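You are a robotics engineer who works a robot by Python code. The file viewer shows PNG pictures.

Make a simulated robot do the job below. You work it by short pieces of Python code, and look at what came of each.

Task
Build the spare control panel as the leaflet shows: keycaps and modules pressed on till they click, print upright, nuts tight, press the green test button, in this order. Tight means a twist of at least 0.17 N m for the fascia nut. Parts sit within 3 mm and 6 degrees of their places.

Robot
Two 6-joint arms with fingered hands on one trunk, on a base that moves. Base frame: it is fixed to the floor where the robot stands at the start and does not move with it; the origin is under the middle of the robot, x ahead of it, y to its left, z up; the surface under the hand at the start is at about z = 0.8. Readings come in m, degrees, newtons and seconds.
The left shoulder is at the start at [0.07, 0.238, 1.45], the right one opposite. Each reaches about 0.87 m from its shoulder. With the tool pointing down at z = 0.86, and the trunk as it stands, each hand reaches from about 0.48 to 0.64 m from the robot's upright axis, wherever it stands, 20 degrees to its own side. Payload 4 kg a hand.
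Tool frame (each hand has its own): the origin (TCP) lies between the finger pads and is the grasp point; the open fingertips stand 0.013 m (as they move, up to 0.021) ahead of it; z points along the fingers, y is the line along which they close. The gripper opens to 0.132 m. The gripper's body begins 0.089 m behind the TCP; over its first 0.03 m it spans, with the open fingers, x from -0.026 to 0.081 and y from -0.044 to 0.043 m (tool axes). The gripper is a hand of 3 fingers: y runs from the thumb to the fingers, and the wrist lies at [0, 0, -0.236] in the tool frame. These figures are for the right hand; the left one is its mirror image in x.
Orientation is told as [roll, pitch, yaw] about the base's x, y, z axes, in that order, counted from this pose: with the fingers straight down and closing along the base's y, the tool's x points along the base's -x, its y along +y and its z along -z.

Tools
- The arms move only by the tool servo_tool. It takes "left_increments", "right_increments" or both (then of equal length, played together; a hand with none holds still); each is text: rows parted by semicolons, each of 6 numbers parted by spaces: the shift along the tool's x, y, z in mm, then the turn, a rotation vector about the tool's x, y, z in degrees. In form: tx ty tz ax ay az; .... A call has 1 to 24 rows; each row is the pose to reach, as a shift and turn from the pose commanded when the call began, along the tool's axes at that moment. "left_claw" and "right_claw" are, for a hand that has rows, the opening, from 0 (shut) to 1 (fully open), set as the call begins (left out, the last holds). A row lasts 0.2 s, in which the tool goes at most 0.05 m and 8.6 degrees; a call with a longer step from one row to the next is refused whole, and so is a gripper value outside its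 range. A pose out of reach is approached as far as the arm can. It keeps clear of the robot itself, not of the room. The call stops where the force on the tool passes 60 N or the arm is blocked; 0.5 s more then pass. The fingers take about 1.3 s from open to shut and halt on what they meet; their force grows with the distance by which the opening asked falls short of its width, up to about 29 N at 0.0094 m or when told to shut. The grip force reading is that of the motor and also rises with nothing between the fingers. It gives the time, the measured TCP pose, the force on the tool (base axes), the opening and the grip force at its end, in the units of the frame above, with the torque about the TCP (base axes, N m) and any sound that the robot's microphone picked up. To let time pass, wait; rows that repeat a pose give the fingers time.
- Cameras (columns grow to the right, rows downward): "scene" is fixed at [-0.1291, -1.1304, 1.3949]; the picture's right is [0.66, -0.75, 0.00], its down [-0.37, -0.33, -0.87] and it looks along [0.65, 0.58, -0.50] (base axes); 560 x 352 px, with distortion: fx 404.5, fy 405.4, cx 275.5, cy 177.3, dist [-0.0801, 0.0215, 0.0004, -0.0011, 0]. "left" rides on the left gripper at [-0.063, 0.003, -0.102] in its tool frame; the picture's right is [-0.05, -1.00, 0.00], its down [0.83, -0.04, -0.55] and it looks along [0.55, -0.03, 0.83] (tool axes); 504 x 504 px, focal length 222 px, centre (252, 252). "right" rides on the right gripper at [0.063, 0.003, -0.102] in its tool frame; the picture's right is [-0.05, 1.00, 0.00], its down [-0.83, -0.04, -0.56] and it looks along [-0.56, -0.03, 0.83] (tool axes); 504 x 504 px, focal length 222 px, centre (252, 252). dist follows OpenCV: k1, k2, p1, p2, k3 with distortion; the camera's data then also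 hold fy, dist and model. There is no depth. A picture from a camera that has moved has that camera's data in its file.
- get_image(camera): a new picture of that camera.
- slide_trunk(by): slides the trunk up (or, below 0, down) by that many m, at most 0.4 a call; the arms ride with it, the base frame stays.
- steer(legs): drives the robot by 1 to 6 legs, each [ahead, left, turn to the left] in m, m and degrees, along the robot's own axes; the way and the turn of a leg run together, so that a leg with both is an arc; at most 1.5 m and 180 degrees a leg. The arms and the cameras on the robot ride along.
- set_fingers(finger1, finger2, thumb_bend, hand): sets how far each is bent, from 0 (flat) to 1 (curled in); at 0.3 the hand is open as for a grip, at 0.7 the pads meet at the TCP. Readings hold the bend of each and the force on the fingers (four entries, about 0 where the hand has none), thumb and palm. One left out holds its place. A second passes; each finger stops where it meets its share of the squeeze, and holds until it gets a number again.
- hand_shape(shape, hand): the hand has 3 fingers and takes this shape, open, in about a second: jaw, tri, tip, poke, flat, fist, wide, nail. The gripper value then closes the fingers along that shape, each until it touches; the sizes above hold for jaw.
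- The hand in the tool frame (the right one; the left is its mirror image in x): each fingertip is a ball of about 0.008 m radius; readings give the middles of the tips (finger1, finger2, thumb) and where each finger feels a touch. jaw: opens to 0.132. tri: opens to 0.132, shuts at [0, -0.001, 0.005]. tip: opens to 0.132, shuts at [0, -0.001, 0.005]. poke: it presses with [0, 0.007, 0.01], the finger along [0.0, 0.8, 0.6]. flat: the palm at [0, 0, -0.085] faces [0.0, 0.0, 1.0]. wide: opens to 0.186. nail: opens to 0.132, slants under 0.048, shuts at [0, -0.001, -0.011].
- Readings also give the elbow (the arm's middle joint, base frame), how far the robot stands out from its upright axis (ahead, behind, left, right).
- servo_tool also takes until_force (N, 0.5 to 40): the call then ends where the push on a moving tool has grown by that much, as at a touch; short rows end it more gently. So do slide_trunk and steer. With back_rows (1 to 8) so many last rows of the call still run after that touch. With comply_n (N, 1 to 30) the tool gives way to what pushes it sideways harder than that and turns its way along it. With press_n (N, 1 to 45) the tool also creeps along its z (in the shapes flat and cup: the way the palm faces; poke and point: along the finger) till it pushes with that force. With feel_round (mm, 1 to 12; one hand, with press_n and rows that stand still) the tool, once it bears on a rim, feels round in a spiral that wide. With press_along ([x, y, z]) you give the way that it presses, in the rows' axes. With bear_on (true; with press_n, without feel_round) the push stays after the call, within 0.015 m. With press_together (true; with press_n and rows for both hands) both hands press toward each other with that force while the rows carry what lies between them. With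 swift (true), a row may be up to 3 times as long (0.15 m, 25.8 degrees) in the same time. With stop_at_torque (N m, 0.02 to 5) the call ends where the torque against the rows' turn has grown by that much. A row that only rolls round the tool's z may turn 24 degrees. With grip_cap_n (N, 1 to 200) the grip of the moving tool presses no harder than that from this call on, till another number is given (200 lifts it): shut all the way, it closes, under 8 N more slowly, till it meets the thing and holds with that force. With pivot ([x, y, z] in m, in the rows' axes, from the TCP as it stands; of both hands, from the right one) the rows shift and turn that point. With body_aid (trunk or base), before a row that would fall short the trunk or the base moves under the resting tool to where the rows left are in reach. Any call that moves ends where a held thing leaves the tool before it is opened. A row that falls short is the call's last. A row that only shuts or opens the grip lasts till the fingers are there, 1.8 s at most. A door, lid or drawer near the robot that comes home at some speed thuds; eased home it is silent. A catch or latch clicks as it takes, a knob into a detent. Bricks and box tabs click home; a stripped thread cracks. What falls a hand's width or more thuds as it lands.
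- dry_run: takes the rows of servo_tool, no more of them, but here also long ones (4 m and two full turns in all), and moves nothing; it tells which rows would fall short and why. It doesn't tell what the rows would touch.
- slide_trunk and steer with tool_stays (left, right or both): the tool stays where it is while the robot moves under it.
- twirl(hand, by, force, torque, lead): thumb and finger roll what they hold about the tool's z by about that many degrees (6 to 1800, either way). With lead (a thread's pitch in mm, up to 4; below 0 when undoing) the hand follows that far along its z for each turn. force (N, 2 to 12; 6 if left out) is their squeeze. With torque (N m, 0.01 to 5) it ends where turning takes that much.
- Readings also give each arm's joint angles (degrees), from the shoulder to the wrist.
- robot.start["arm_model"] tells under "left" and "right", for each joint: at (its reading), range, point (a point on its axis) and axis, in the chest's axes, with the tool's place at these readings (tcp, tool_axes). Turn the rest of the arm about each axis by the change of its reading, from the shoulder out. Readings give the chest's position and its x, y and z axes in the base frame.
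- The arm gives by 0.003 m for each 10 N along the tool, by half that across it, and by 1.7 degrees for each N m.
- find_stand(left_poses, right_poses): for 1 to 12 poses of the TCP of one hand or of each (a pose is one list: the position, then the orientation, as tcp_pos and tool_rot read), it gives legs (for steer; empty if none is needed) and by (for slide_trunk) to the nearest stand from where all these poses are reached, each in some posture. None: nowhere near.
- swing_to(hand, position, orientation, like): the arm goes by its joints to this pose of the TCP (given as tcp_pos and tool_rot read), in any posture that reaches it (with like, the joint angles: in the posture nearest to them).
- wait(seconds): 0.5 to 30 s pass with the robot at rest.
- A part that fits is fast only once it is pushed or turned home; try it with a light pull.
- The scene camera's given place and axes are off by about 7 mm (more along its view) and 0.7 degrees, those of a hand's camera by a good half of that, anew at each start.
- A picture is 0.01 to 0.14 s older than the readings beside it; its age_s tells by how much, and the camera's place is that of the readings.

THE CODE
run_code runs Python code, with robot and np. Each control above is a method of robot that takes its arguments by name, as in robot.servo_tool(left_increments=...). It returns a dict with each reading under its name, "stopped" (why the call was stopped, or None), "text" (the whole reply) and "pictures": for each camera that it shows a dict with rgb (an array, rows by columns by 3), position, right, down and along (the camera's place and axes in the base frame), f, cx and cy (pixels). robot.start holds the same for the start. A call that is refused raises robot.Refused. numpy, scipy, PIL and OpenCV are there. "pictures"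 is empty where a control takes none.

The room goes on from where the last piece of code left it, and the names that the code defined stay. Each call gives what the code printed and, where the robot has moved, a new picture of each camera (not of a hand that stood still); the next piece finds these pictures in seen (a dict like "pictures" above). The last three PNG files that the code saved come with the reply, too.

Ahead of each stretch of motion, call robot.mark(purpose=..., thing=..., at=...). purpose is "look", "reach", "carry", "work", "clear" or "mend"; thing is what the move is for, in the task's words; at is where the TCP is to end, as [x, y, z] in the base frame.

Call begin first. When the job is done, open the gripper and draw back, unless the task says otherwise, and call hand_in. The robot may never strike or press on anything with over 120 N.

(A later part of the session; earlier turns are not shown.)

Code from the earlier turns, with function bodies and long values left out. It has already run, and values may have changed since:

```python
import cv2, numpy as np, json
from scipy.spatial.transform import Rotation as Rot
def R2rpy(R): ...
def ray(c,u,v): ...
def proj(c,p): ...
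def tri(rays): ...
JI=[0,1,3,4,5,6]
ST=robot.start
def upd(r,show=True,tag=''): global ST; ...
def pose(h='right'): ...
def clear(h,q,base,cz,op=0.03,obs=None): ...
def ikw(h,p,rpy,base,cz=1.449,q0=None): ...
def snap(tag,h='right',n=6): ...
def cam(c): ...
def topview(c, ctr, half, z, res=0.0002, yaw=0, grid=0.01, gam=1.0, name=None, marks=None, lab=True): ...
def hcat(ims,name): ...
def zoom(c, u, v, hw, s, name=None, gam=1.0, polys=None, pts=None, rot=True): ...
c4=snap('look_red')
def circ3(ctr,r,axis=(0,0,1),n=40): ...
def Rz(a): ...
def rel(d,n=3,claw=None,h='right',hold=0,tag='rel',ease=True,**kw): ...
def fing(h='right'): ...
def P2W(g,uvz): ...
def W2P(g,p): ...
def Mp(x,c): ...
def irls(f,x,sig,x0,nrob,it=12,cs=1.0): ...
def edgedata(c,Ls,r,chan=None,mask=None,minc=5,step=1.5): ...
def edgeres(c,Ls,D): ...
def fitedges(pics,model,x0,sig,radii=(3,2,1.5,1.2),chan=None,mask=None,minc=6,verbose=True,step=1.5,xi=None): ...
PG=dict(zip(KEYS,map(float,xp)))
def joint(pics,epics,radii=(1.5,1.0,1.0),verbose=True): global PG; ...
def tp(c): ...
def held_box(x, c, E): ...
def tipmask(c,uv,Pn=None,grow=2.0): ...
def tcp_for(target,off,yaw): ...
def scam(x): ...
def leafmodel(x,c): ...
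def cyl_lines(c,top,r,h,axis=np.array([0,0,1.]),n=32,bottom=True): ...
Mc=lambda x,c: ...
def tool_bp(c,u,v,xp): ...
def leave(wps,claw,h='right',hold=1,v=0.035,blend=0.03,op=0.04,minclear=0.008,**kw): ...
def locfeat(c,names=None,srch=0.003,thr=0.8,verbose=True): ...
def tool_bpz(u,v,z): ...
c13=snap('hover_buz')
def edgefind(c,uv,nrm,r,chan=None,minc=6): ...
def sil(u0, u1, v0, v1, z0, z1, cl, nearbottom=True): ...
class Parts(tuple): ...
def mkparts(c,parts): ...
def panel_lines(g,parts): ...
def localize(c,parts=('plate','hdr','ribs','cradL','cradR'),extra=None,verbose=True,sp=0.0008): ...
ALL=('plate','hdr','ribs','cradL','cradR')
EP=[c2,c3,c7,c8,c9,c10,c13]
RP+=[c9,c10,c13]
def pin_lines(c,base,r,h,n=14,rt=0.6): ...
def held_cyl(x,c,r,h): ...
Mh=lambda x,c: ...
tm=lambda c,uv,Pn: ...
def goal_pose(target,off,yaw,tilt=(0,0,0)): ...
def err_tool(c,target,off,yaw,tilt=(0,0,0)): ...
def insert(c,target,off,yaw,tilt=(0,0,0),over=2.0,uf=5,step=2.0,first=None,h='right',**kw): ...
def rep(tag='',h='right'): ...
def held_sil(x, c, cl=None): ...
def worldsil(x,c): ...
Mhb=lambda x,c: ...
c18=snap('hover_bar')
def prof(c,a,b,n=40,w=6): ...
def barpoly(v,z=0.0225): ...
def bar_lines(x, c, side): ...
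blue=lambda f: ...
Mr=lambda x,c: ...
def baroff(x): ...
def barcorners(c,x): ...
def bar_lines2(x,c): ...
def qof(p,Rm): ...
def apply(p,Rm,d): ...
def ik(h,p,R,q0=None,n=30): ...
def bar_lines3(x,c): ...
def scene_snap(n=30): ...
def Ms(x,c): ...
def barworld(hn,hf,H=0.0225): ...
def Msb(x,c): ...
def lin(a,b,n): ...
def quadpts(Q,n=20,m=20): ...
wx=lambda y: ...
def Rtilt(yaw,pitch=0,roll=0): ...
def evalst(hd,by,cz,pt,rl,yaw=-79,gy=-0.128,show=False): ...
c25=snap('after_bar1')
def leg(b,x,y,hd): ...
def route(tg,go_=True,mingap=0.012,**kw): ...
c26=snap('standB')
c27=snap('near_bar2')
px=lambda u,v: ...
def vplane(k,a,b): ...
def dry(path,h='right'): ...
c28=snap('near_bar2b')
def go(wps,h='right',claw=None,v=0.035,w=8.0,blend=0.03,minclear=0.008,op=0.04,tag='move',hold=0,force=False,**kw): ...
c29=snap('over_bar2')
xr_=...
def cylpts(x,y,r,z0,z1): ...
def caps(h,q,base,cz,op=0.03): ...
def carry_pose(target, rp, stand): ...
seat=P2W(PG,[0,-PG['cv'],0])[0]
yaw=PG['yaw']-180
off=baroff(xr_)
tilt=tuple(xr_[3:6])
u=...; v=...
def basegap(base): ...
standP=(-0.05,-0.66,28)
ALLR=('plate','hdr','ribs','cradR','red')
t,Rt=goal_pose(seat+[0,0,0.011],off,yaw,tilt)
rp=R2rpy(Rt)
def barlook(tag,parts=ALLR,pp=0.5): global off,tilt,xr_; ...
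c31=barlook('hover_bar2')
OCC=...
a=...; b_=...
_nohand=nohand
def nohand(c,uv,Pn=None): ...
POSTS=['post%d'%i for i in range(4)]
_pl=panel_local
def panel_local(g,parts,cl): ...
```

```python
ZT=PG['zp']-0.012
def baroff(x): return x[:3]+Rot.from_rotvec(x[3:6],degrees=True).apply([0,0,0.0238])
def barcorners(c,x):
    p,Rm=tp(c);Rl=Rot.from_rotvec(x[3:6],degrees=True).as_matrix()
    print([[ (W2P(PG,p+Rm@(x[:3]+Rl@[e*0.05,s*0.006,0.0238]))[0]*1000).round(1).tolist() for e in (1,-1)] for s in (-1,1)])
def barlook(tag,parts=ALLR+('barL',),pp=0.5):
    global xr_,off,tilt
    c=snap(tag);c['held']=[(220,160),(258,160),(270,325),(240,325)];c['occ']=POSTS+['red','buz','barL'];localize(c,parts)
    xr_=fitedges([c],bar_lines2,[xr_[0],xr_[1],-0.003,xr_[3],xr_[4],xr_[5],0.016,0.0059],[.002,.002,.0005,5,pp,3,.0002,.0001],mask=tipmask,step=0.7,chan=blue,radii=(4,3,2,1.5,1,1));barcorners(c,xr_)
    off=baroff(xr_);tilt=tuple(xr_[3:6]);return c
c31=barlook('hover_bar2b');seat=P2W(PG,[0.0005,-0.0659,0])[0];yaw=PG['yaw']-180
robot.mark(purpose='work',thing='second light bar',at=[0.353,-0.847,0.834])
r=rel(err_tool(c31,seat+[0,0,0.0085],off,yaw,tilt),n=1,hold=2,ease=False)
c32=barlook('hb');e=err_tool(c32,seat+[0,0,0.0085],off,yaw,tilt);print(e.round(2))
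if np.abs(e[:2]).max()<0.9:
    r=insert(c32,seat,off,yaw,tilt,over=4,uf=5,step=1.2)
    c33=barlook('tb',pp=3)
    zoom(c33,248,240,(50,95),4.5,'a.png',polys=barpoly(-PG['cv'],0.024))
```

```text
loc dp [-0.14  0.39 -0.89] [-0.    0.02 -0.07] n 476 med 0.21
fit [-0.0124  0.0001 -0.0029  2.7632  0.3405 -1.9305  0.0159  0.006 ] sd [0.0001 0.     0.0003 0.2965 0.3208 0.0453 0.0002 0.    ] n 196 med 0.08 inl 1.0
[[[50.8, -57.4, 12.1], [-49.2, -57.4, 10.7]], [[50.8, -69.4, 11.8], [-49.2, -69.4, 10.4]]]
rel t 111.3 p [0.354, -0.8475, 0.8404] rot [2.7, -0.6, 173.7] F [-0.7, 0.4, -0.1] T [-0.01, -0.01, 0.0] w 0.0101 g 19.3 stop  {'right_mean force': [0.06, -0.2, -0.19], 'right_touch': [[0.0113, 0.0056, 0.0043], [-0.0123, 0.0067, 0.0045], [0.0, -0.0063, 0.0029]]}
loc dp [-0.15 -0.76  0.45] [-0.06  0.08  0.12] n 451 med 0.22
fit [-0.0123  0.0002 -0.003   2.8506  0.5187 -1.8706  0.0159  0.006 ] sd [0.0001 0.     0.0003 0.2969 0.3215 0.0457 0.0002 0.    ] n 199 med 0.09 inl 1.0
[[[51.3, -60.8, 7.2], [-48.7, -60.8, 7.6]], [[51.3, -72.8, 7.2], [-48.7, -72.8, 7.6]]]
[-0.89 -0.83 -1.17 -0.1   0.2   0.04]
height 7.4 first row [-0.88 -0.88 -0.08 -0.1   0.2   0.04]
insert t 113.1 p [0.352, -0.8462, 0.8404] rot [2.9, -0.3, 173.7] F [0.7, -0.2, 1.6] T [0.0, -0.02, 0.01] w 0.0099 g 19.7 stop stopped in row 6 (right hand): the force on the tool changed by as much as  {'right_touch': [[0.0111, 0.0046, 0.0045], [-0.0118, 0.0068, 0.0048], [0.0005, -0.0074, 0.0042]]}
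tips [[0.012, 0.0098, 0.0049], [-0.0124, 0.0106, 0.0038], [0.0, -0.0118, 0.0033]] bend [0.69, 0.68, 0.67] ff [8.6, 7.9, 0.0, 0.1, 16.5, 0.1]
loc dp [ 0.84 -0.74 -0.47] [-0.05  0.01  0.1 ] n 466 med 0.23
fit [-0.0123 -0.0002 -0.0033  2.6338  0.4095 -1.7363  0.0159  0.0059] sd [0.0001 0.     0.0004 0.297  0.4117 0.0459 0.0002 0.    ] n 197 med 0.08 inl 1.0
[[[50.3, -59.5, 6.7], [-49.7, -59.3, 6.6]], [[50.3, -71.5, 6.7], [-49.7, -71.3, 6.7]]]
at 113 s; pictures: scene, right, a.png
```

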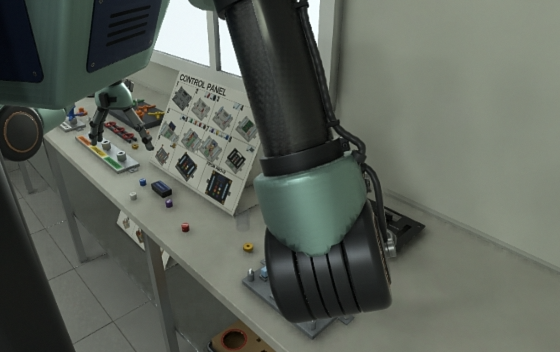

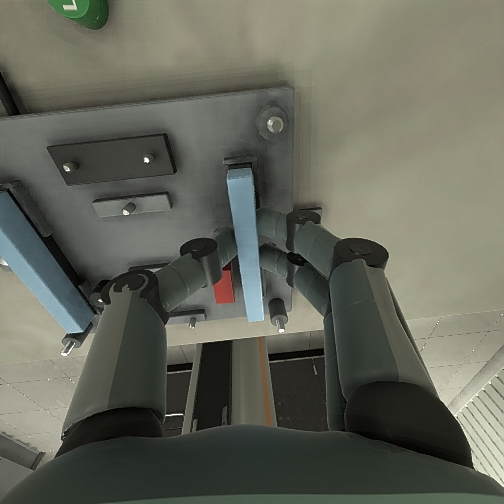

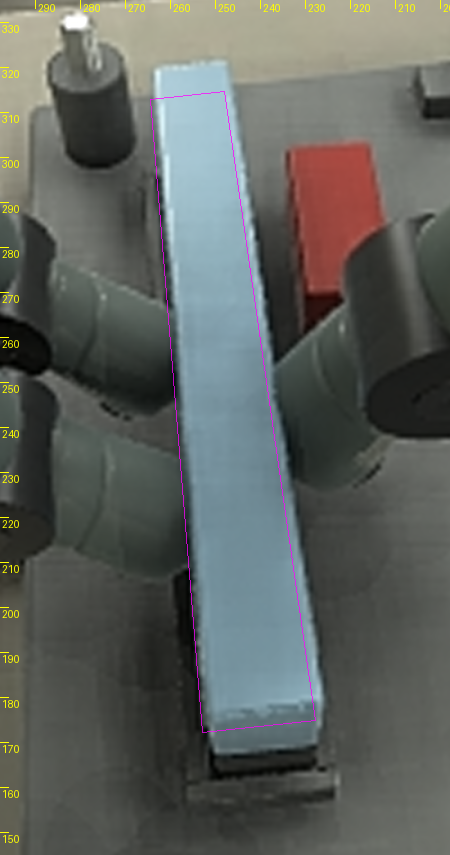

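```python
rows=['0.15 %.2f 0 0 0 0'%y for y in (0.3,0.6,0.9,1.1,1.2,1.2,1.1,1.0,0.9,0.8,0.8,0.8)]
r=robot.servo_tool(right_increments=';'.join(rows),press_n=2.5);upd(r);fing()
c33=barlook('tb',pp=3)
zoom(c33,248,240,(50,95),4.5,'a.png',polys=barpoly(-PG['cv'],0.024))
```

```text
t 115.7 p [0.3512, -0.8481, 0.8348] rot [2.9, -0.4, 173.7] F [1.1, 1.6, 2.8] T [-0.03, -0.01, 0.01] w 0.0097 g 18.1 stop  {'right_mean force': [1.19, 0.95, 1.35], 'right_touch': [[0.0108, 0.0049, 0.0038], [-0.0118, 0.0059, 0.0039], [0.0, -0.0074, 0.0043]]}
tips [[0.012, 0.0098, 0.0049], [-0.0124, 0.0106, 0.0038], [0.0, -0.0139, 0.0039]] bend [0.69, 0.69, 0.67] ff [8.0, 7.7, 0.0, 0.0, 17.2, 0.1]
loc dp [ 1.24 -0.35 -0.79] [-0.14 -0.03  0.11] n 468 med 0.27
fit [-0.0123 -0.0003 -0.0034  2.902   0.1242 -1.9125  0.0159  0.0059] sd [0.0001 0.     0.0004 0.2996 0.416  0.0473 0.0002 0.    ] n 197 med 0.08 inl 1.0
[[[49.9, -60.7, 0.5], [-50.1, -60.8, 1.0]], [[49.9, -72.7, 0.6], [-50.1, -72.8, 1.1]]]
at 116 s; pictures: scene, right, a.png
```

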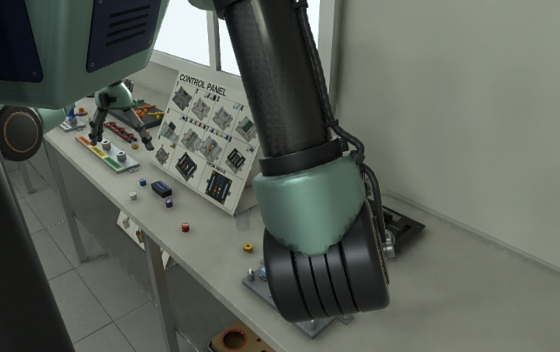

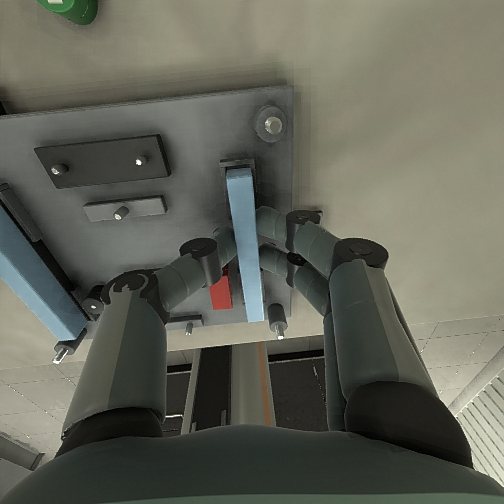

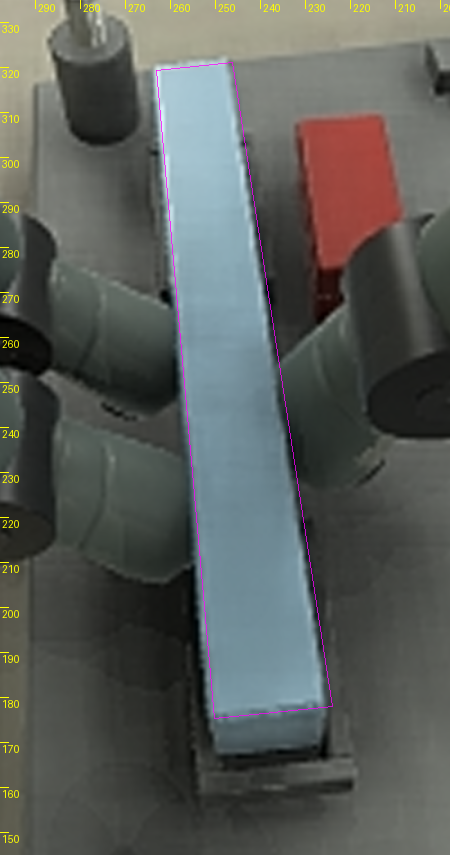

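```python
def press(n,rows=5,d=(0,0),h='right',tag='press'):
    r=robot.servo_tool(**{h+'_increments':';'.join(['%.2f %.2f 0 0 0 0'%tuple(d)]*rows)},press_n=n);upd(r,False);rep(tag,h);return r
def Fz(h='right'): return ST.get(h+'_mean force',ST[h+'_ft_force'])[2]
def pulltest(k=0.36):
    f=ST['right_ft_force'][2];r=rel([0,0,-(max(f,0)*k+0.6)],n=2,hold=2,ease=False,tag='pull')
    if Fz()>-0.8 and 'heard' not in r: r=rel([0,0,-(0.5+max(Fz(),0)*k)],n=1,hold=2,ease=False,tag='pull2')
    return r
r=press(12,6,(0.3,-0.3))
c33=barlook('tb',pp=3)
if r.get('heard')=='snap': r=pulltest()
```

```text
press t 117.0 p [0.3521, -0.8474, 0.8318] rot [3.1, -0.1, 173.8] F [0.0, 1.2, 11.8] T [0.03, 0.04, -0.01] w 0.01 g 19.0 stop  {'right_mean force': [0.25, 1.21, 10.09], 'right_touch': [[0.0114, 0.0047, 0.0038], [-0.0113, 0.006, 0.0034], [0.0003, -0.0068, 0.0034]], 'heard': 'snap'}
loc dp [ 0.88 -0.58  0.6 ] [0.02 0.09 0.07] n 461 med 0.24
fit [-0.0124 -0.0002 -0.0036  3.1725 -0.45   -1.8328  0.016   0.006 ] sd [0.0001 0.     0.0004 0.3147 0.4302 0.0503 0.0002 0.    ] n 196 med 0.11 inl 1.0
[[[50.1, -60.1, -1.2], [-49.9, -60.2, -0.0]], [[50.1, -72.1, -1.3], [-49.9, -72.2, -0.1]]]
pull t 117.9 p [0.3534, -0.8479, 0.8326] rot [3.0, -0.4, 173.7] F [-1.1, 1.3, 0.2] T [0.03, -0.01, -0.02] w 0.0098 g 18.3 stop  {'right_mean force': [-0.38, 1.82, 0.46], 'right_touch': [[0.0114, 0.0047, 0.0044], [-0.0118, 0.0057, 0.0039], [-0.0003, -0.0072, 0.0035]]}
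pull2 t 118.8 p [0.3534, -0.848, 0.8327] rot [3.0, -0.4, 173.7] F [-0.4, 2.0, 0.1] T [0.05, 0.01, 0.0] w 0.0097 g 18.3 stop  {'right_mean force': [-0.21, 1.59, -0.46], 'right_touch': [[0.011, 0.0046, 0.0041], [-0.0121, 0.0066, 0.0039], [0.0009, -0.007, 0.0046]]}
at 119 s; pictures: scene
```

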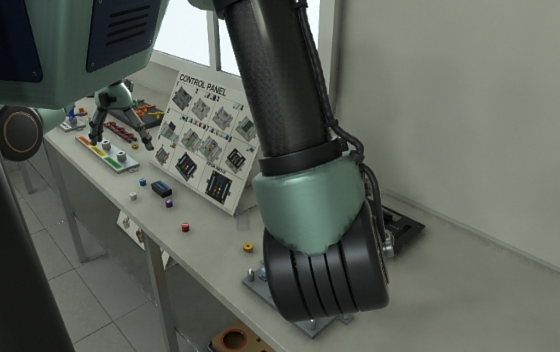

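```python
r=rel([0,0,-0.8],n=1,hold=2,ease=False,tag='pull3')
assert 'heard' not in r
robot.mark(purpose='clear',thing='second light bar',at=[0.353,-0.847,0.895])
r=rel([0,0,0.8],n=1,claw=0.2,tag='open')
a=topview(c28,(0.712,-0.004),(0.075,0.045),0.806,res=0.00016,grid=0.01)
b_=topview(c27,(0.712,-0.004),(0.075,0.045),0.806,res=0.00016,grid=0.01)
hcat([a,b_],'a.png')
u,v=proj(cam(c26),[0.71,-0.004,0.806])[0];a=zoom(c26,u,v,32,9,gam=0.8)
u,v=proj(cam(c27),[0.71,-0.004,0.806])[0];b_=zoom(c27,u,v,45,7,gam=0.8);hcat([a,b_],'b.png')
a=zoom(c29,355,25,(110,30),6,gam=0.8);a.save('c.png')
```

```text
pull3 t 120.2 p [0.3517, -0.8477, 0.8347] rot [3.1, -0.2, 173.8] F [0.9, -0.6, -0.3] T [0.0, -0.04, -0.01] w 0.0092 g 15.8 stop  {'right_mean force': [0.07, 0.5, -0.04], 'right_touch': [[0.0105, 0.0046, 0.0057], [-0.0121, 0.0062, 0.004], [0.0003, -0.0067, 0.0041]], 'heard': 'pop'}
Traceback (most recent call last):
  File "code81", line 3, in <module>
    assert 'heard' not in r
           ^^^^^^^^^^^^^^^^
AssertionError
at 120 s; pictures: scene
```

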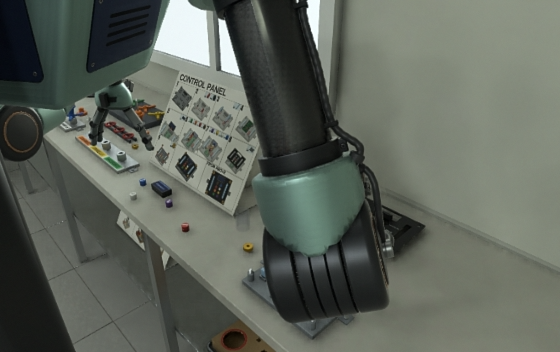

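```python
robot.mark(purpose='mend',thing='second light bar',at=[0.353,-0.847,0.833])
c33=barlook('tb',pp=3)
r=rel([0,-0.2,-2.0],n=2,ease=False,tag='lift')
r=press(8,6);c33=barlook('tb',pp=3)
r=press(20,5);c33=barlook('tb',pp=3);fing()
```

```text
loc dp [ 0.53 -0.18  0.21] [0.   0.04 0.02] n 462 med 0.23
fit [-0.0123 -0.0003 -0.003   3.1122  0.8468 -1.9654  0.0159  0.006 ] sd [0.0001 0.     0.0004 0.3049 0.4117 0.047  0.0002 0.    ] n 203 med 0.1 inl 1.0
[[[50.0, -60.0, 1.8], [-50.0, -60.2, 0.8]], [[50.0, -72.0, 1.8], [-50.0, -72.2, 0.8]]]
lift t 120.8 p [0.3522, -0.8471, 0.8348] rot [3.1, -0.3, 173.8] F [0.9, -0.9, -0.4] T [-0.01, 0.0, 0.0] w 0.0092 g 16.4 stop  {'right_touch': [[0.011, 0.0051, 0.0053], [-0.0118, 0.0065, 0.0038], [0.0005, -0.0072, 0.0044]]}
press t 122.2 p [0.3527, -0.8467, 0.8322] rot [3.1, -0.2, 173.9] F [-0.4, -1.1, 7.5] T [-0.02, 0.0, 0.0] w 0.0098 g 17.6 stop  {'right_mean force': [0.63, -1.19, 5.05], 'right_touch': [[0.0103, 0.0048, 0.0052], [-0.0115, 0.0059, 0.0038], [0.0002, -0.0063, 0.0039]], 'heard': 'snap'}
loc dp [ 0.28 -0.88  0.4 ] [-0.02  0.05 -0.02] n 458 med 0.27
fit [-0.0123  0.0001 -0.0035  2.9803 -0.0184 -1.9622  0.0159  0.006 ] sd [0.0001 0.     0.0004 0.3042 0.4209 0.0473 0.0002 0.    ] n 196 med 0.11 inl 1.0
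[[[50.3, -60.1, -0.8], [-49.7, -60.3, -0.2]], [[50.4, -72.1, -0.8], [-49.6, -72.3, -0.2]]]
press t 123.7 p [0.3526, -0.8467, 0.8315] rot [3.1, 0.1, 173.7] F [-0.1, -2.3, 18.3] T [-0.07, 0.02, -0.02] w 0.0106 g 20.3 stop  {'right_mean force': [-0.28, -2.32, 17.0], 'right_touch': [[0.011, 0.0064, 0.0035], [-0.012, 0.006, 0.0045], [0.0003, -0.0061, 0.0032]]}
loc dp [ 0.37 -0.52  0.05] [-0.11  0.08  0.19] n 462 med 0.25
fit [-0.0124  0.0006 -0.0038  3.2605 -1.2963 -1.9483  0.0159  0.006 ] sd [0.0001 0.     0.0004 0.3126 0.4369 0.051  0.0002 0.    ] n 191 med 0.1 inl 1.0
[[[49.7, -60.1, -2.4], [-50.3, -60.3, -0.1]], [[49.7, -72.1, -2.5], [-50.2, -72.3, -0.1]]]
tips [[0.0115, 0.0109, 0.0052], [-0.0125, 0.0118, 0.0044], [-0.0002, -0.012, 0.003]] bend [0.69, 0.68, 0.67] ff [11.7, 10.6, 0.1, 0.0, 20.4, 0.0]
at 124 s; pictures: scene, right
```

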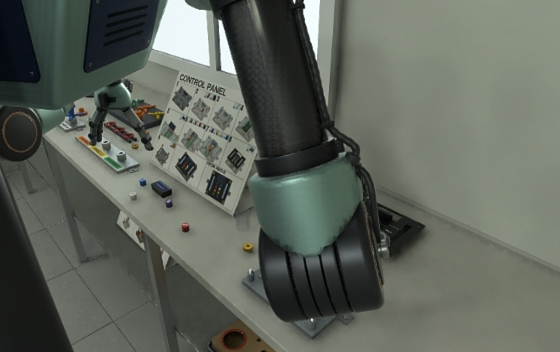

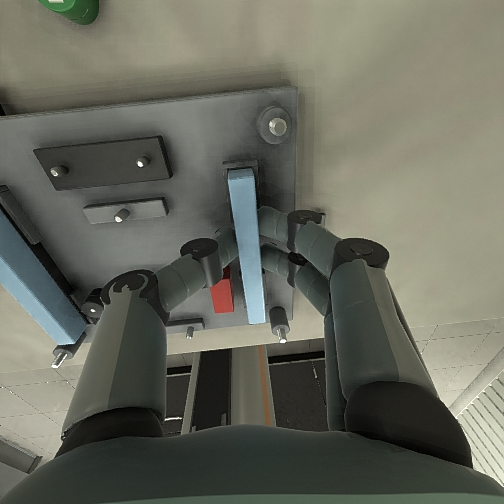

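```python
r=rel([0,-0.4,-6.8],n=3,hold=2,ease=False,tag='unload')
f=Fz()
if f>-0.7 and 'heard' not in r: r=rel([0,0,-(max(f,0)*0.42+0.45)],n=1,hold=3,ease=False,tag='pull')
c33=barlook('tb',pp=3)
```

```text
unload t 124.9 p [0.3527, -0.8469, 0.8324] rot [3.1, -0.3, 173.8] F [-0.2, -1.8, 5.0] T [-0.05, -0.01, 0.02] w 0.0111 g 21.3 stop  {'right_mean force': [-0.27, -1.34, 5.0], 'right_touch': [[0.0112, 0.0057, 0.0043], [-0.0121, 0.0067, 0.004], [-0.0001, -0.0055, 0.0032]]}
pull t 125.8 p [0.3526, -0.8471, 0.8329] rot [3.0, -0.3, 173.7] F [0.8, -0.5, -0.9] T [0.0, -0.01, 0.05] w 0.0105 g 21.6 stop  {'right_mean force': [1.27, -0.34, -0.12], 'right_touch': [[0.0112, 0.005, 0.0044], [-0.0126, 0.006, 0.0042], [0.0003, -0.0056, 0.0038]]}
loc dp [ 0.3  -0.28 -0.26] [-0.08  0.04  0.12] n 458 med 0.27
fit [-0.0123  0.0004 -0.0034  2.7995  0.0394 -1.9898  0.016   0.006 ] sd [0.0001 0.     0.0004 0.2998 0.4182 0.0469 0.0002 0.    ] n 197 med 0.08 inl 1.0
[[[50.2, -60.2, -0.9], [-49.8, -60.4, -0.3]], [[50.3, -72.2, -0.8], [-49.7, -72.4, -0.2]]]
at 126 s; pictures: scene
```

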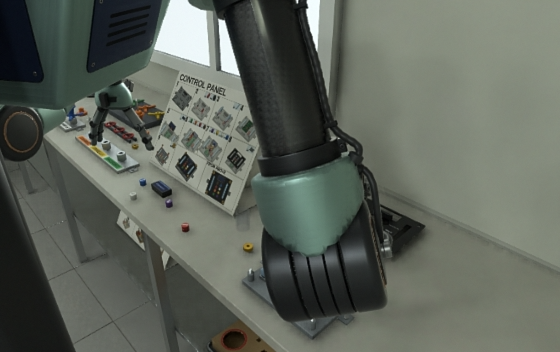

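```python
r=rel([0,0,-0.5],n=1,hold=3,ease=False,tag='pull')
assert 'heard' not in r
robot.mark(purpose='clear',thing='second light bar',at=[0.353,-0.847,0.895])
r=rel([0,0,0.7],n=1,claw=0.2,tag='open')
a=topview(c28,(0.712,-0.004),(0.075,0.045),0.806,res=0.00016,grid=0.01)
b_=topview(c27,(0.712,-0.004),(0.075,0.045),0.806,res=0.00016,grid=0.01)
hcat([a,b_],'a.png')
u,v=proj(cam(c26),[0.71,-0.004,0.806])[0];a=zoom(c26,u,v,32,9,gam=0.8)
u,v=proj(cam(c27),[0.71,-0.004,0.806])[0];b_=zoom(c27,u,v,45,7,gam=0.8);hcat([a,b_],'b.png')
a=zoom(c29,355,25,(110,30),6,gam=0.8);a.save('c.png')
```

```text
pull t 126.9 p [0.3531, -0.8467, 0.8342] rot [3.1, -0.3, 173.7] F [2.8, -0.1, -1.3] T [-0.03, 0.0, 0.01] w 0.0096 g 18.5 stop  {'right_mean force': [1.42, 0.06, -1.84], 'right_touch': [[0.0112, 0.0046, 0.0053], [-0.012, 0.0062, 0.0041], [-0.0001, -0.0057, 0.0031]]}
open t 128.3 p [0.3528, -0.8458, 0.8345] rot [3.1, -0.3, 173.7] F [-0.3, -0.1, -0.1] T [0.0, -0.03, -0.01] w 0.0253 g 0.0 stop
at 128 s; pictures: scene, right, a.png, b.png, c.png
```

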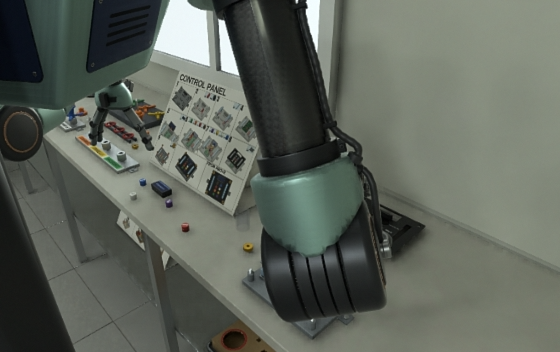

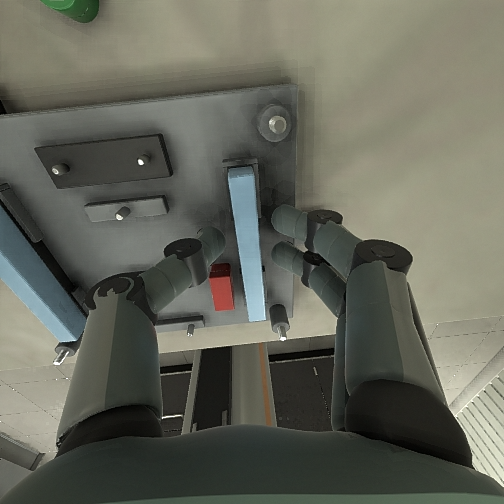

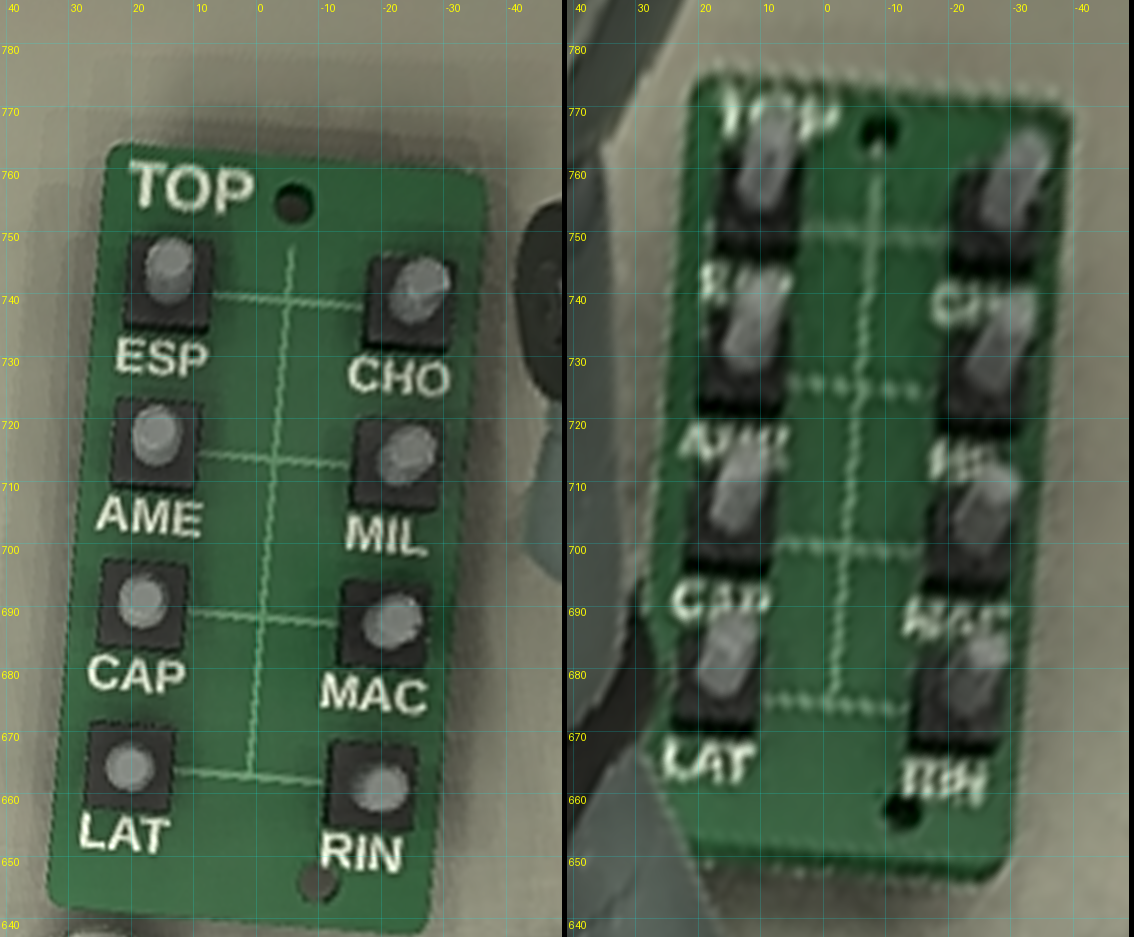

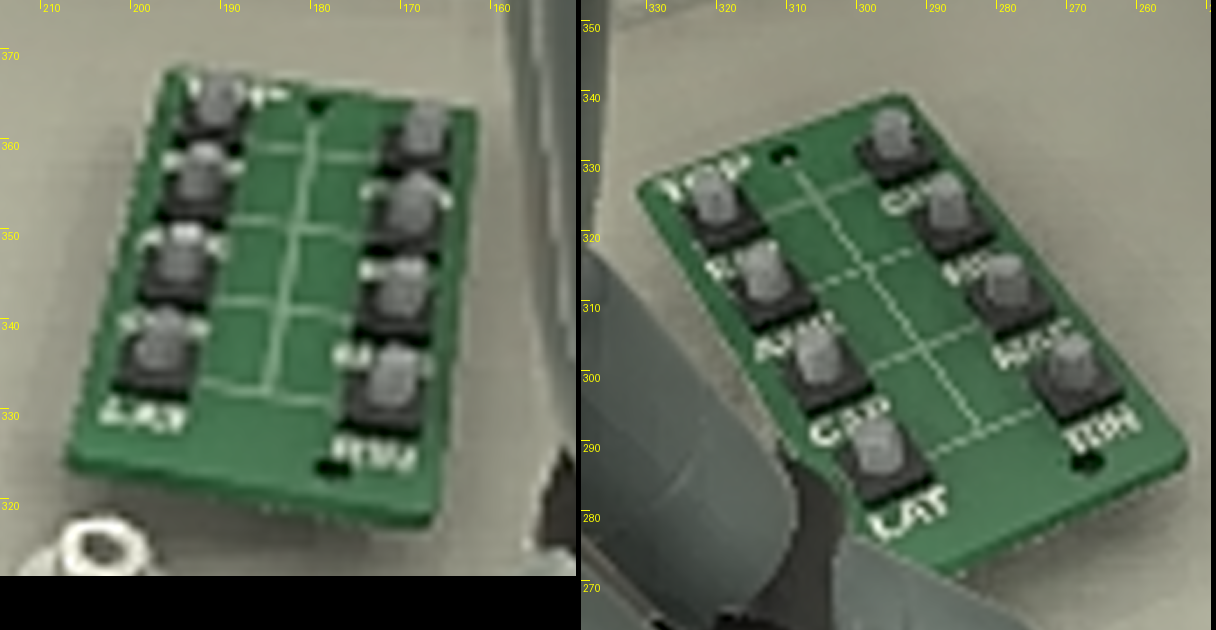

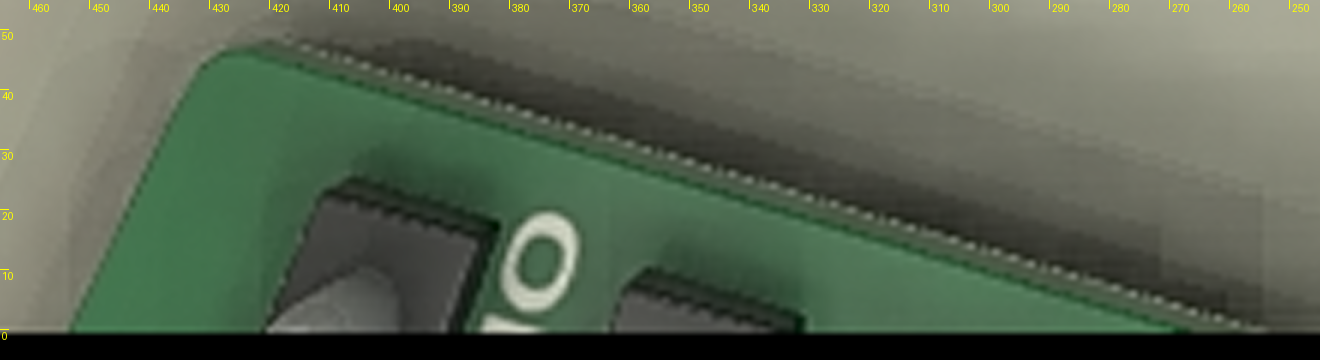

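```python
c34=snap('rel_bar2');c34['occ']=POSTS+['red','buz','barL','barR'];localize(c34,('plate','hdr','ribs','red','barL','barR'))
for sv in (1,-1):
    Mz=lambda x,c:[P2W(PG,l) for l in sil(x[0]-0.05,x[0]+0.05,x[1]-0.0059,x[1]+0.0059,x[2]-0.0153,x[2],c34['parts'].cl)]
    fitedges([c34],Mz,[0.0004,sv*0.066,0.024],[.0004,.0004,.002],mask=lambda c,uv,Pn:_nohand(c,uv),chan=blue,radii=(2,1.5,1))
ph,e=tri([ray(cam(c28),*proj(cam(c28),[0.7545,-0.0059,0.806])[0]),ray(cam(c27),*proj(cam(c27),[0.7655,-0.0088,0.806])[0]),ray(cam(c26),179.2,363.6)]);print(ph,e)
ph2,e=tri([ray(cam(c28),*proj(cam(c28),[0.6455,-0.0098,0.806])[0]),ray(cam(c27),*proj(cam(c27),[0.657,-0.0125,0.806])[0]),ray(cam(c26),177.5,323.2)]);print(ph2,e)
# board frame: origin in the middle of its top, u toward TOP
BG=dict(hu=0.058,hv=0.0285,t=0.003,a_u=0.0508,a_v=0.0,b_u=-0.0508,b_v=-0.012,hr=0.0029,s0=-0.036,sp=0.024,sv=0.018,sh=0.0065,sz=0.003);BK=list(BG)
def board_local(b,cl,sw=True):
    Ls=[l[0]+(l[1]-l[0])*np.array([[0.04],[0.96]]) for l in sil(-b['hu'],b['hu'],-b['hv'],b['hv'],-b['t'],0,cl)]
    Ls+=[circ3([b['a_u'],b['a_v'],0],b['hr'],n=20),circ3([b['b_u'],b['b_v'],0],b['hr'],n=20)]
    if sw:
        for i in range(4):
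            for s in (-1,1):
                u=b['s0']+i*b['sp'];v=s*b['sv'];Ls+=sil(u-b['sh'],u+b['sh'],v-b['sh'],v+b['sh'],0,b['sz'],cl)
    return Ls
bp0=np.r_[(ph+ph2)/2,-4.5];bp0[1]+=0.006
pics=[c26,c27,c28,c29]
for c in pics: c['dp']=np.zeros(6)
CLS={c['tag']:Rz(bp0[3]).T@(cam(c)['position']-bp0[:3]) for c in pics}
def Mbw(x,c):
    i=[k['tag'] for k in pics].index(c['tag']);c['dp']=x[4+len(BK)+6*i:10+len(BK)+6*i]
    return [x[:3]+l@Rz(x[3]).T for l in board_local(dict(zip(BK,x[4:4+len(BK)])),CLS[c['tag']])]
green=lambda f:(f[...,1]-f[...,0])*4
x=fitedges(pics,Mbw,np.r_[bp0,list(BG.values()),np.zeros(24)],np.r_[.002,.002,.002,2,[0.0015]*len(BK),([.0005]*3+[.0015]*3)*4],radii=(3,2,1.5,1.2),mask=lambda c,uv,Pn:_nohand(c,uv),chan=green,verbose=False)
bpose=x[:4];BG=dict(zip(BK,map(float,x[4:4+len(BK)])));print(bpose,{k:round(v*1000,2) for k,v in BG.items()},x[4+len(BK):].reshape(4,6)*1000)
u,v=proj(cam(c28),bpose[:3])[0];zoom(c28,u,v,(105,70),6,'a.png',polys=Mbw(x,c28))
u,v=proj(cam(c4),bpose[:3])[0];zoom(c4,490,365,(16,20),14,'b.png',gam=0.6)
```

```text
loc dp [-0.61 -0.96 -1.57] [-0.16  0.07 -0.02] n 619 med 0.21
fit [0.0006 0.0659 0.024 ] sd [0.0003 0.0002 0.0002] n 83 med 0.19 inl 1.0
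fit [ 0.0005 -0.066   0.0241] sd [0.0001 0.     0.0001] n 146 med 0.09 inl 1.0
[ 0.749  -0.0045  0.8176] [0.7, 1.1, 1.4]
[ 0.6469 -0.0081  0.8176] [0.6, 1.1, 1.4]
[ 0.6985 -0.0005  0.8176 -4.7796] {'hu': 57.64, 'hv': 28.77, 't': 2.46, 'a_u': 50.36, 'a_v': 0.33, 'b_u': -50.82, 'b_v': -11.79, 'hr': 2.63, 's0': -35.43, 'sp': 24.01, 'sv': 18.08, 'sh': 6.42, 'sz': 2.29} [[ 0.1181  0.7238 -0.0077  0.3218  0.4984  1.2385]
 [-0.342  -0.574  -0.4022 -0.7785  1.3766 -0.3834]
 [ 0.1804 -0.115   0.6554 -0.583   0.181  -2.5646]
 [ 0.0097 -0.0229 -0.2492 -0.6778  0.423   2.4179]]
at 128 s; pictures: a.png, b.png
```

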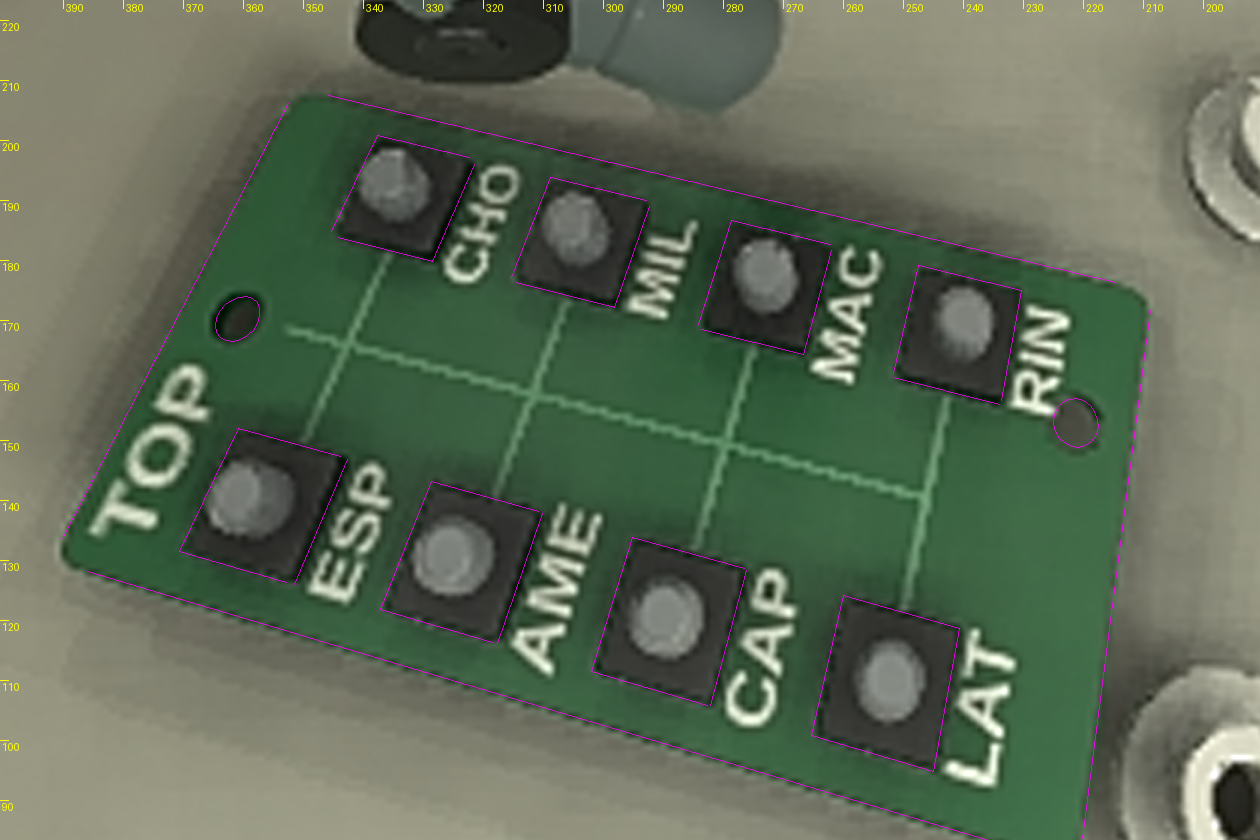

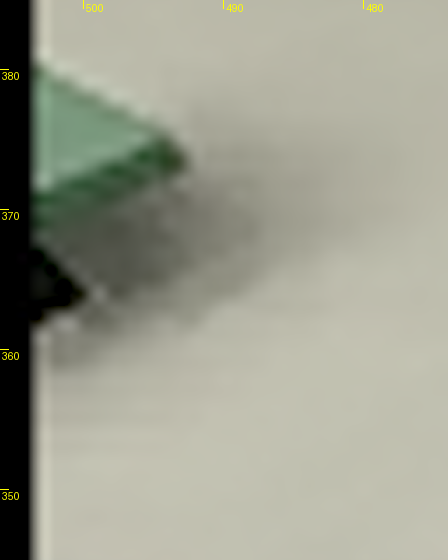

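```python
HELD=[]
for xp_ in (0.009,): print('joints at 47mm: thumb',tool_bp(c4,504-1018/3,504-758/3,xp_),tool_bp(c4,504-1228/3,504-635/3,xp_+0.002),'f1',tool_bp(c4,504-478/3,504-860/3,xp_+0.012),tool_bp(c4,504-300/3,504-742/3,xp_+0.014))
gpB=bpose[:3]+Rz(bpose[3])@[0.0245,0,0];print(gpB)
for bb in ((0.012,0.10,56),(0.015,0.14,58),(0.02,0.14,62)):
    for z in (0.82,0.89):
        q,e=ikw('right',[gpB[0],gpB[1],z],[0,0,-184.8],bb,1.45);print(bb,round(basegap(bb),3),q[JI].round(),round(e),clear('right',q,bb,1.45,0.075))
robot.mark(purpose='reach',thing='circuit board',at=[round(float(z),3) for z in gpB+[0,0,0.004]])
p,_=pose();r=go([[p[0],p[1],0.865,0,0,-186],[p[0],p[1],0.90,0,0,-190]])
route([(-0.045,-0.02,33),(0.015,0.14,58)],go_=False)
```

```text
joints at 47mm: thumb [ 0.009  -0.0388 -0.0183] [ 0.011  -0.0547 -0.0468] f1 [ 0.021   0.044  -0.0168] [ 0.023   0.0498 -0.0504]
[ 0.7229 -0.0025  0.8176]
(0.012, 0.1, 56) 0.035 [  5.  45.  40.  53. -61. 113.] 0 (np.float64(0.021), 'cam')
(0.012, 0.1, 56) 0.035 [ -9.  55.  62.  63. -66. 126.] 0 (np.float64(0.019), 'cam')
(0.015, 0.14, 58) 0.038 [ -3.  49.  40.  63. -57. 109.] 0 (np.float64(0.021), 'cam')
(0.015, 0.14, 58) 0.038 [-22.  62.  62.  76. -58. 123.] 0 (np.float64(0.019), 'cam')
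(0.02, 0.14, 62) 0.042 [-13.  52.  43.  72. -53. 111.] 0 (np.float64(0.021), 'cam')
(0.02, 0.14, 62) 0.042 [-36.  68.  64.  88. -49. 124.] 0 (np.float64(0.019), 'cam')
rows 3 ik err 0.0 [] joint margin 28 clear (0.246, 't', 0) q end [-28.  31. 116.  27. -85. 140.]
move t 129.3 p [0.3512, -0.846, 0.8994] rot [-0.4, 0.0, 169.9] F [0.1, 0.5, 1.1] T [0.01, -0.02, 0.0] w 0.027 g 0.0 stop  
legs [[0.3279, 0.5563, 5.5], [0.1574, 0.0699, 25.0]] gap 0.022 (np.float64(0.033), 'f') (np.float64(0.087), 't') hand ends [0.4506 0.1871]
at 129 s; pictures: scene, right
```

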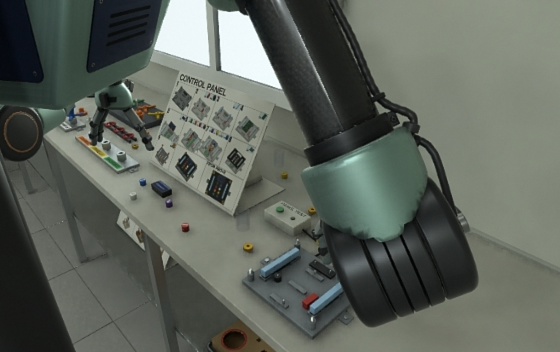

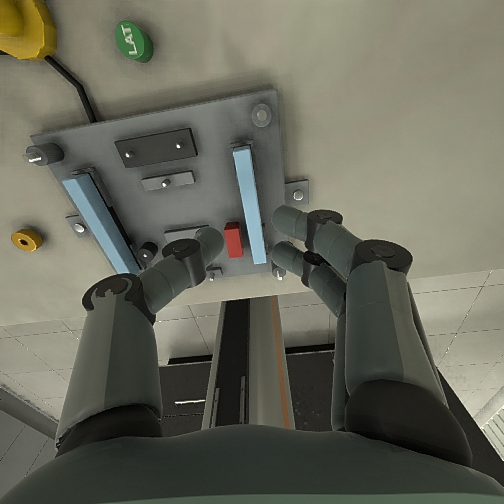

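```python
c35=snap('above_panel');c35['occ']=c34['occ'];localize(c35,('plate','hdr','ribs','red','barL','barR'))
r=route([(-0.045,-0.05,33),(0.012,0.11,56)])
c36=snap('standC')
r=go([[0.66,0.03,0.895,0,0,-180],[gpB[0],gpB[1],0.852,0,0,-184.8]],claw=0.57,blend=0.04,hold=1,op=0.075);fing();print(r['right_joint angles'])
c37=snap('over_pcb');pics=[c37];CLS[c37['tag']]=Rz(bpose[3]).T@(cam(c37)['position']-bpose[:3])
Mb1=lambda x,c:[x[:3]+l@Rz(x[3]).T for l in board_local(BG,CLS[c['tag']])]
x=fitedges([c37],Mb1,bpose,[.002,.002,.001,2],radii=(4,3,2,1.5,1.2),mask=lambda c,uv,Pn:_nohand(c,uv),chan=green)
p,Rm=tp(c37);print('in tool',Rm.T@(x[:3]-p),R2rpy(Rm))
zoom(c37,252,240,(130,110),4,'a.png',polys=Mb1(x,c37))
```

```text
loc dp [ 0.79 -0.68 -0.17] [0.01 0.05 0.04] n 548 med 0.22
legs [[0.3128, 0.5303, 5.5], [0.1538, 0.0747, 23.0]] gap 0.022 (np.float64(0.033), 'f') (np.float64(0.094), 't') hand ends [0.449  0.1419]
drive t 134.6 p [0.4542, 0.1482, 0.8989] rot [-0.2, 0.0, -160.8] F [-0.7, 0.1, 0.1] T [0.01, 0.01, -0.01] w 0.027 g 0.0 stop  
base [0.0183, 0.1139, 56.3] [0.0201, 0.1146, 1.4502] [-29.1, 31.2, 0.0, 116.3, 27.1, -83.7, 140.7]
rows 10 ik err 0.0 [] joint margin 24 clear (0.019, 'cam', 9) q end [ -7.  51.  54.  60. -63. 120.]
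move t 137.9 p [0.7242, -0.0021, 0.8521] rot [0.1, -0.2, 175.4] F [0.3, -0.3, -0.4] T [0.02, 0.0, 0.01] w 0.0753 g 0.0 stop  
tips [[0.0119, 0.0451, 0.0046], [-0.0119, 0.0449, 0.0056], [0.0003, -0.0465, 0.0044]] bend [0.47, 0.47, 0.47] ff [0.1, 0.0, 0.1, 0.1, 0.0, 0.1]
[-8.1, 51.9, 0.0, 55.0, 61.8, -62.3, 120.3]
fit [ 0.6997  0.0007  0.8172 -4.8725] sd [0.0001 0.     0.0001 0.0362] n 578 med 0.17 inl 0.75
in tool [-0.0245 -0.0009  0.035 ] [  0.1  -0.2 175.4]
at 138 s; pictures: scene, right, left, a.png
```

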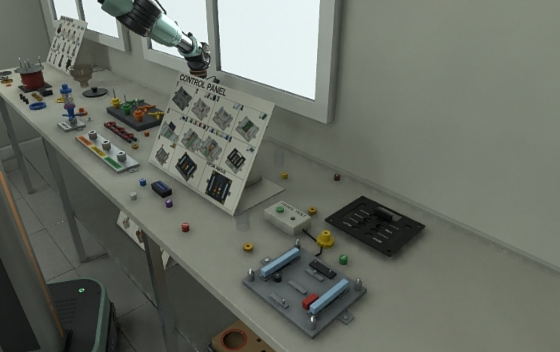

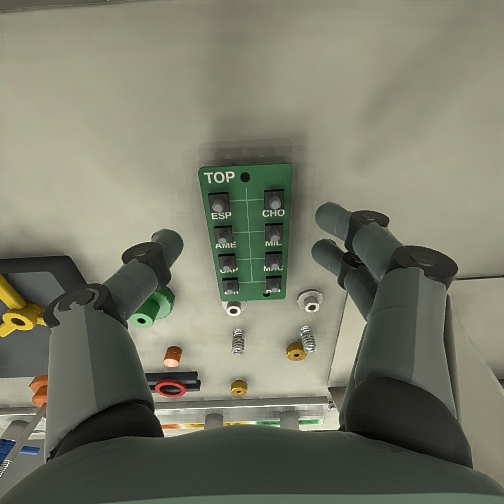

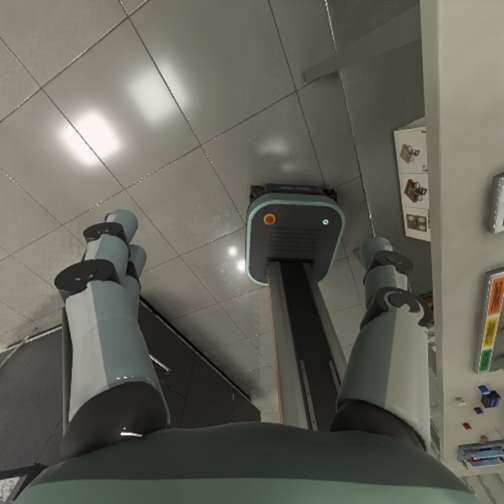

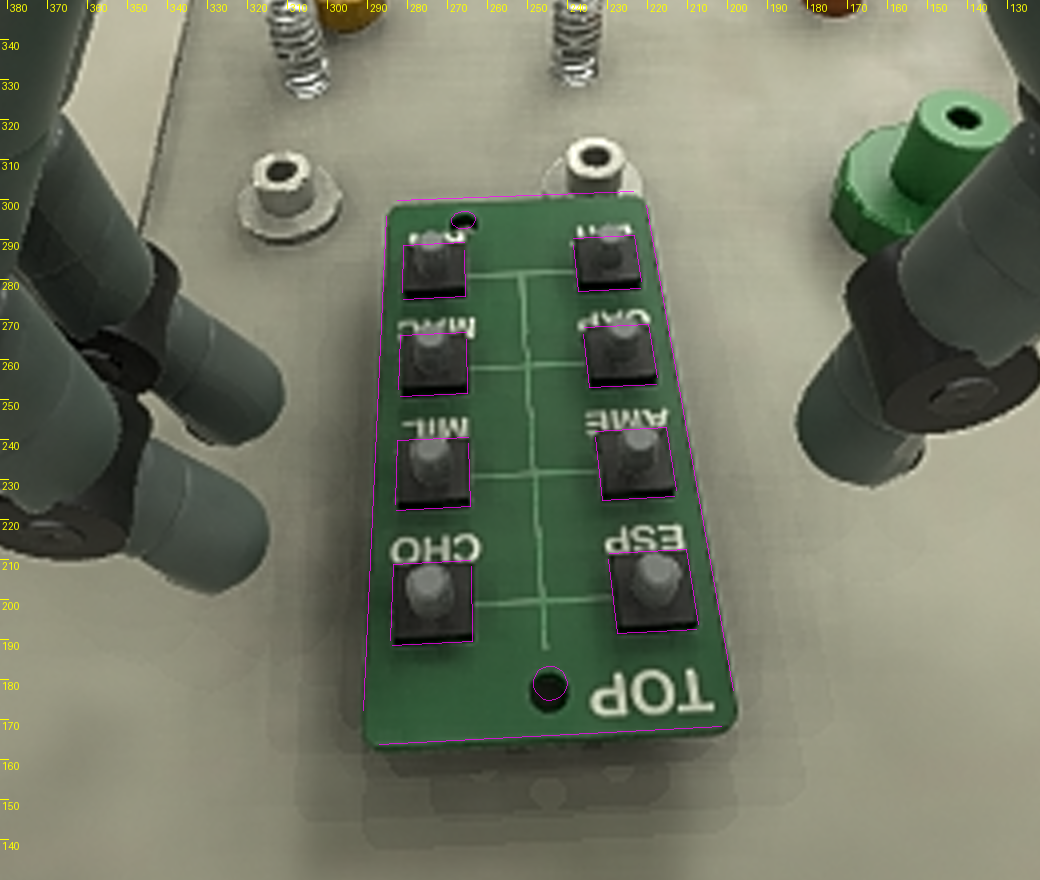

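```python
pics=[c26,c27,c28,c29,c37]
BG.update(hr=0.0028,a_u=0.051,t=0.003)
x=fitedges(pics,Mbw,np.r_[bpose,list(BG.values()),np.zeros(30)],np.r_[.002,.002,.002,2,[0.0015]*len(BK),([.0006]*3+[.0015]*3)*5],radii=(3,3,2,2,1.5,1.2),mask=lambda c,uv,Pn:_nohand(c,uv),chan=green,verbose=False)
bpose=x[:4];BG=dict(zip(BK,map(float,x[4:4+len(BK)])));print(bpose,{k:round(v*1000,2) for k,v in BG.items()},x[4+len(BK):].reshape(5,6)*1000)
zoom(c37,248,232,(60,75),6,'a.png',polys=Mbw(x,c37))
p,Rm=tp(c37);it=Rm.T@(bpose[:3]-p);print('in tool',it)
r=rel([it[0]*1000+24.5,it[1]*1000+0.5,it[2]*1000-4.2,0,0,0.2],n=4,until_force=4,hold=1)
c38=snap('at_pcb')
def held_board(x,c,cl=None,sw=True):
    p,Rm=tp(c);A=Rm@Rot.from_rotvec(x[3:6],degrees=True).as_matrix()@np.diag([1.,-1,-1]);o=p+Rm@x[:3]
    if cl is None: return A.T@(cam(c)['position']-o)
    return [o+l@A.T for l in board_local(BG,cl,sw)]
x0=np.array([-0.0245,-0.0005,0.0042,0,0,0]);clb=held_board(x0,c38);Mhb=lambda x,c:held_board(x,c,clb)
xB=fitedges([c38],Mhb,x0,[.002,.002,.002,1,1,2],radii=(4,3,2,1.5,1.2),mask=lambda c,uv,Pn:_nohand(c,uv),chan=green);fing()
```

```text
[ 0.6994 -0.0002  0.8178 -4.7966] {'hu': 57.44, 'hv': 28.7, 't': 4.14, 'a_u': 51.07, 'a_v': -0.06, 'b_u': -50.73, 'b_v': -11.75, 'hr': 2.7, 's0': -35.55, 'sp': 23.88, 'sv': 17.93, 'sh': 6.31, 'sz': 3.19} [[-0.0416  1.0754  0.0323  0.2245 -1.1411  1.3422]
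 [-0.349  -0.2437 -0.1955  0.2188 -0.0645 -0.3799]
 [ 0.8313  0.0415  0.1188 -0.6253 -2.9345 -2.4878]
 [ 0.4247 -0.1418 -0.1787 -0.3384 -0.0454  1.0448]
 [-0.9415 -0.757   0.2082 -0.2663  3.0256  1.4373]]
in tool [-0.0238 -0.0008  0.0347]
rel t 139.9 p [0.7258, -0.001, 0.8215] rot [0.0, -0.1, 175.4] F [0.0, -0.8, 0.1] T [-0.01, 0.01, -0.01] w 0.0753 g 0.0 stop  
fit [-0.0248 -0.0004  0.0043  0.0753  0.4617  0.0359] sd [0.     0.     0.0001 0.1036 0.0513 0.0304] n 602 med 0.12 inl 0.95
tips [[0.0119, 0.0451, 0.0046], [-0.0119, 0.0449, 0.0056], [0.0003, -0.0465, 0.0044]] bend [0.47, 0.47, 0.47] ff [0.0, 0.1, 0.0, 0.0, 0.0, 0.0]
at 140 s; pictures: scene, right, a.png
```

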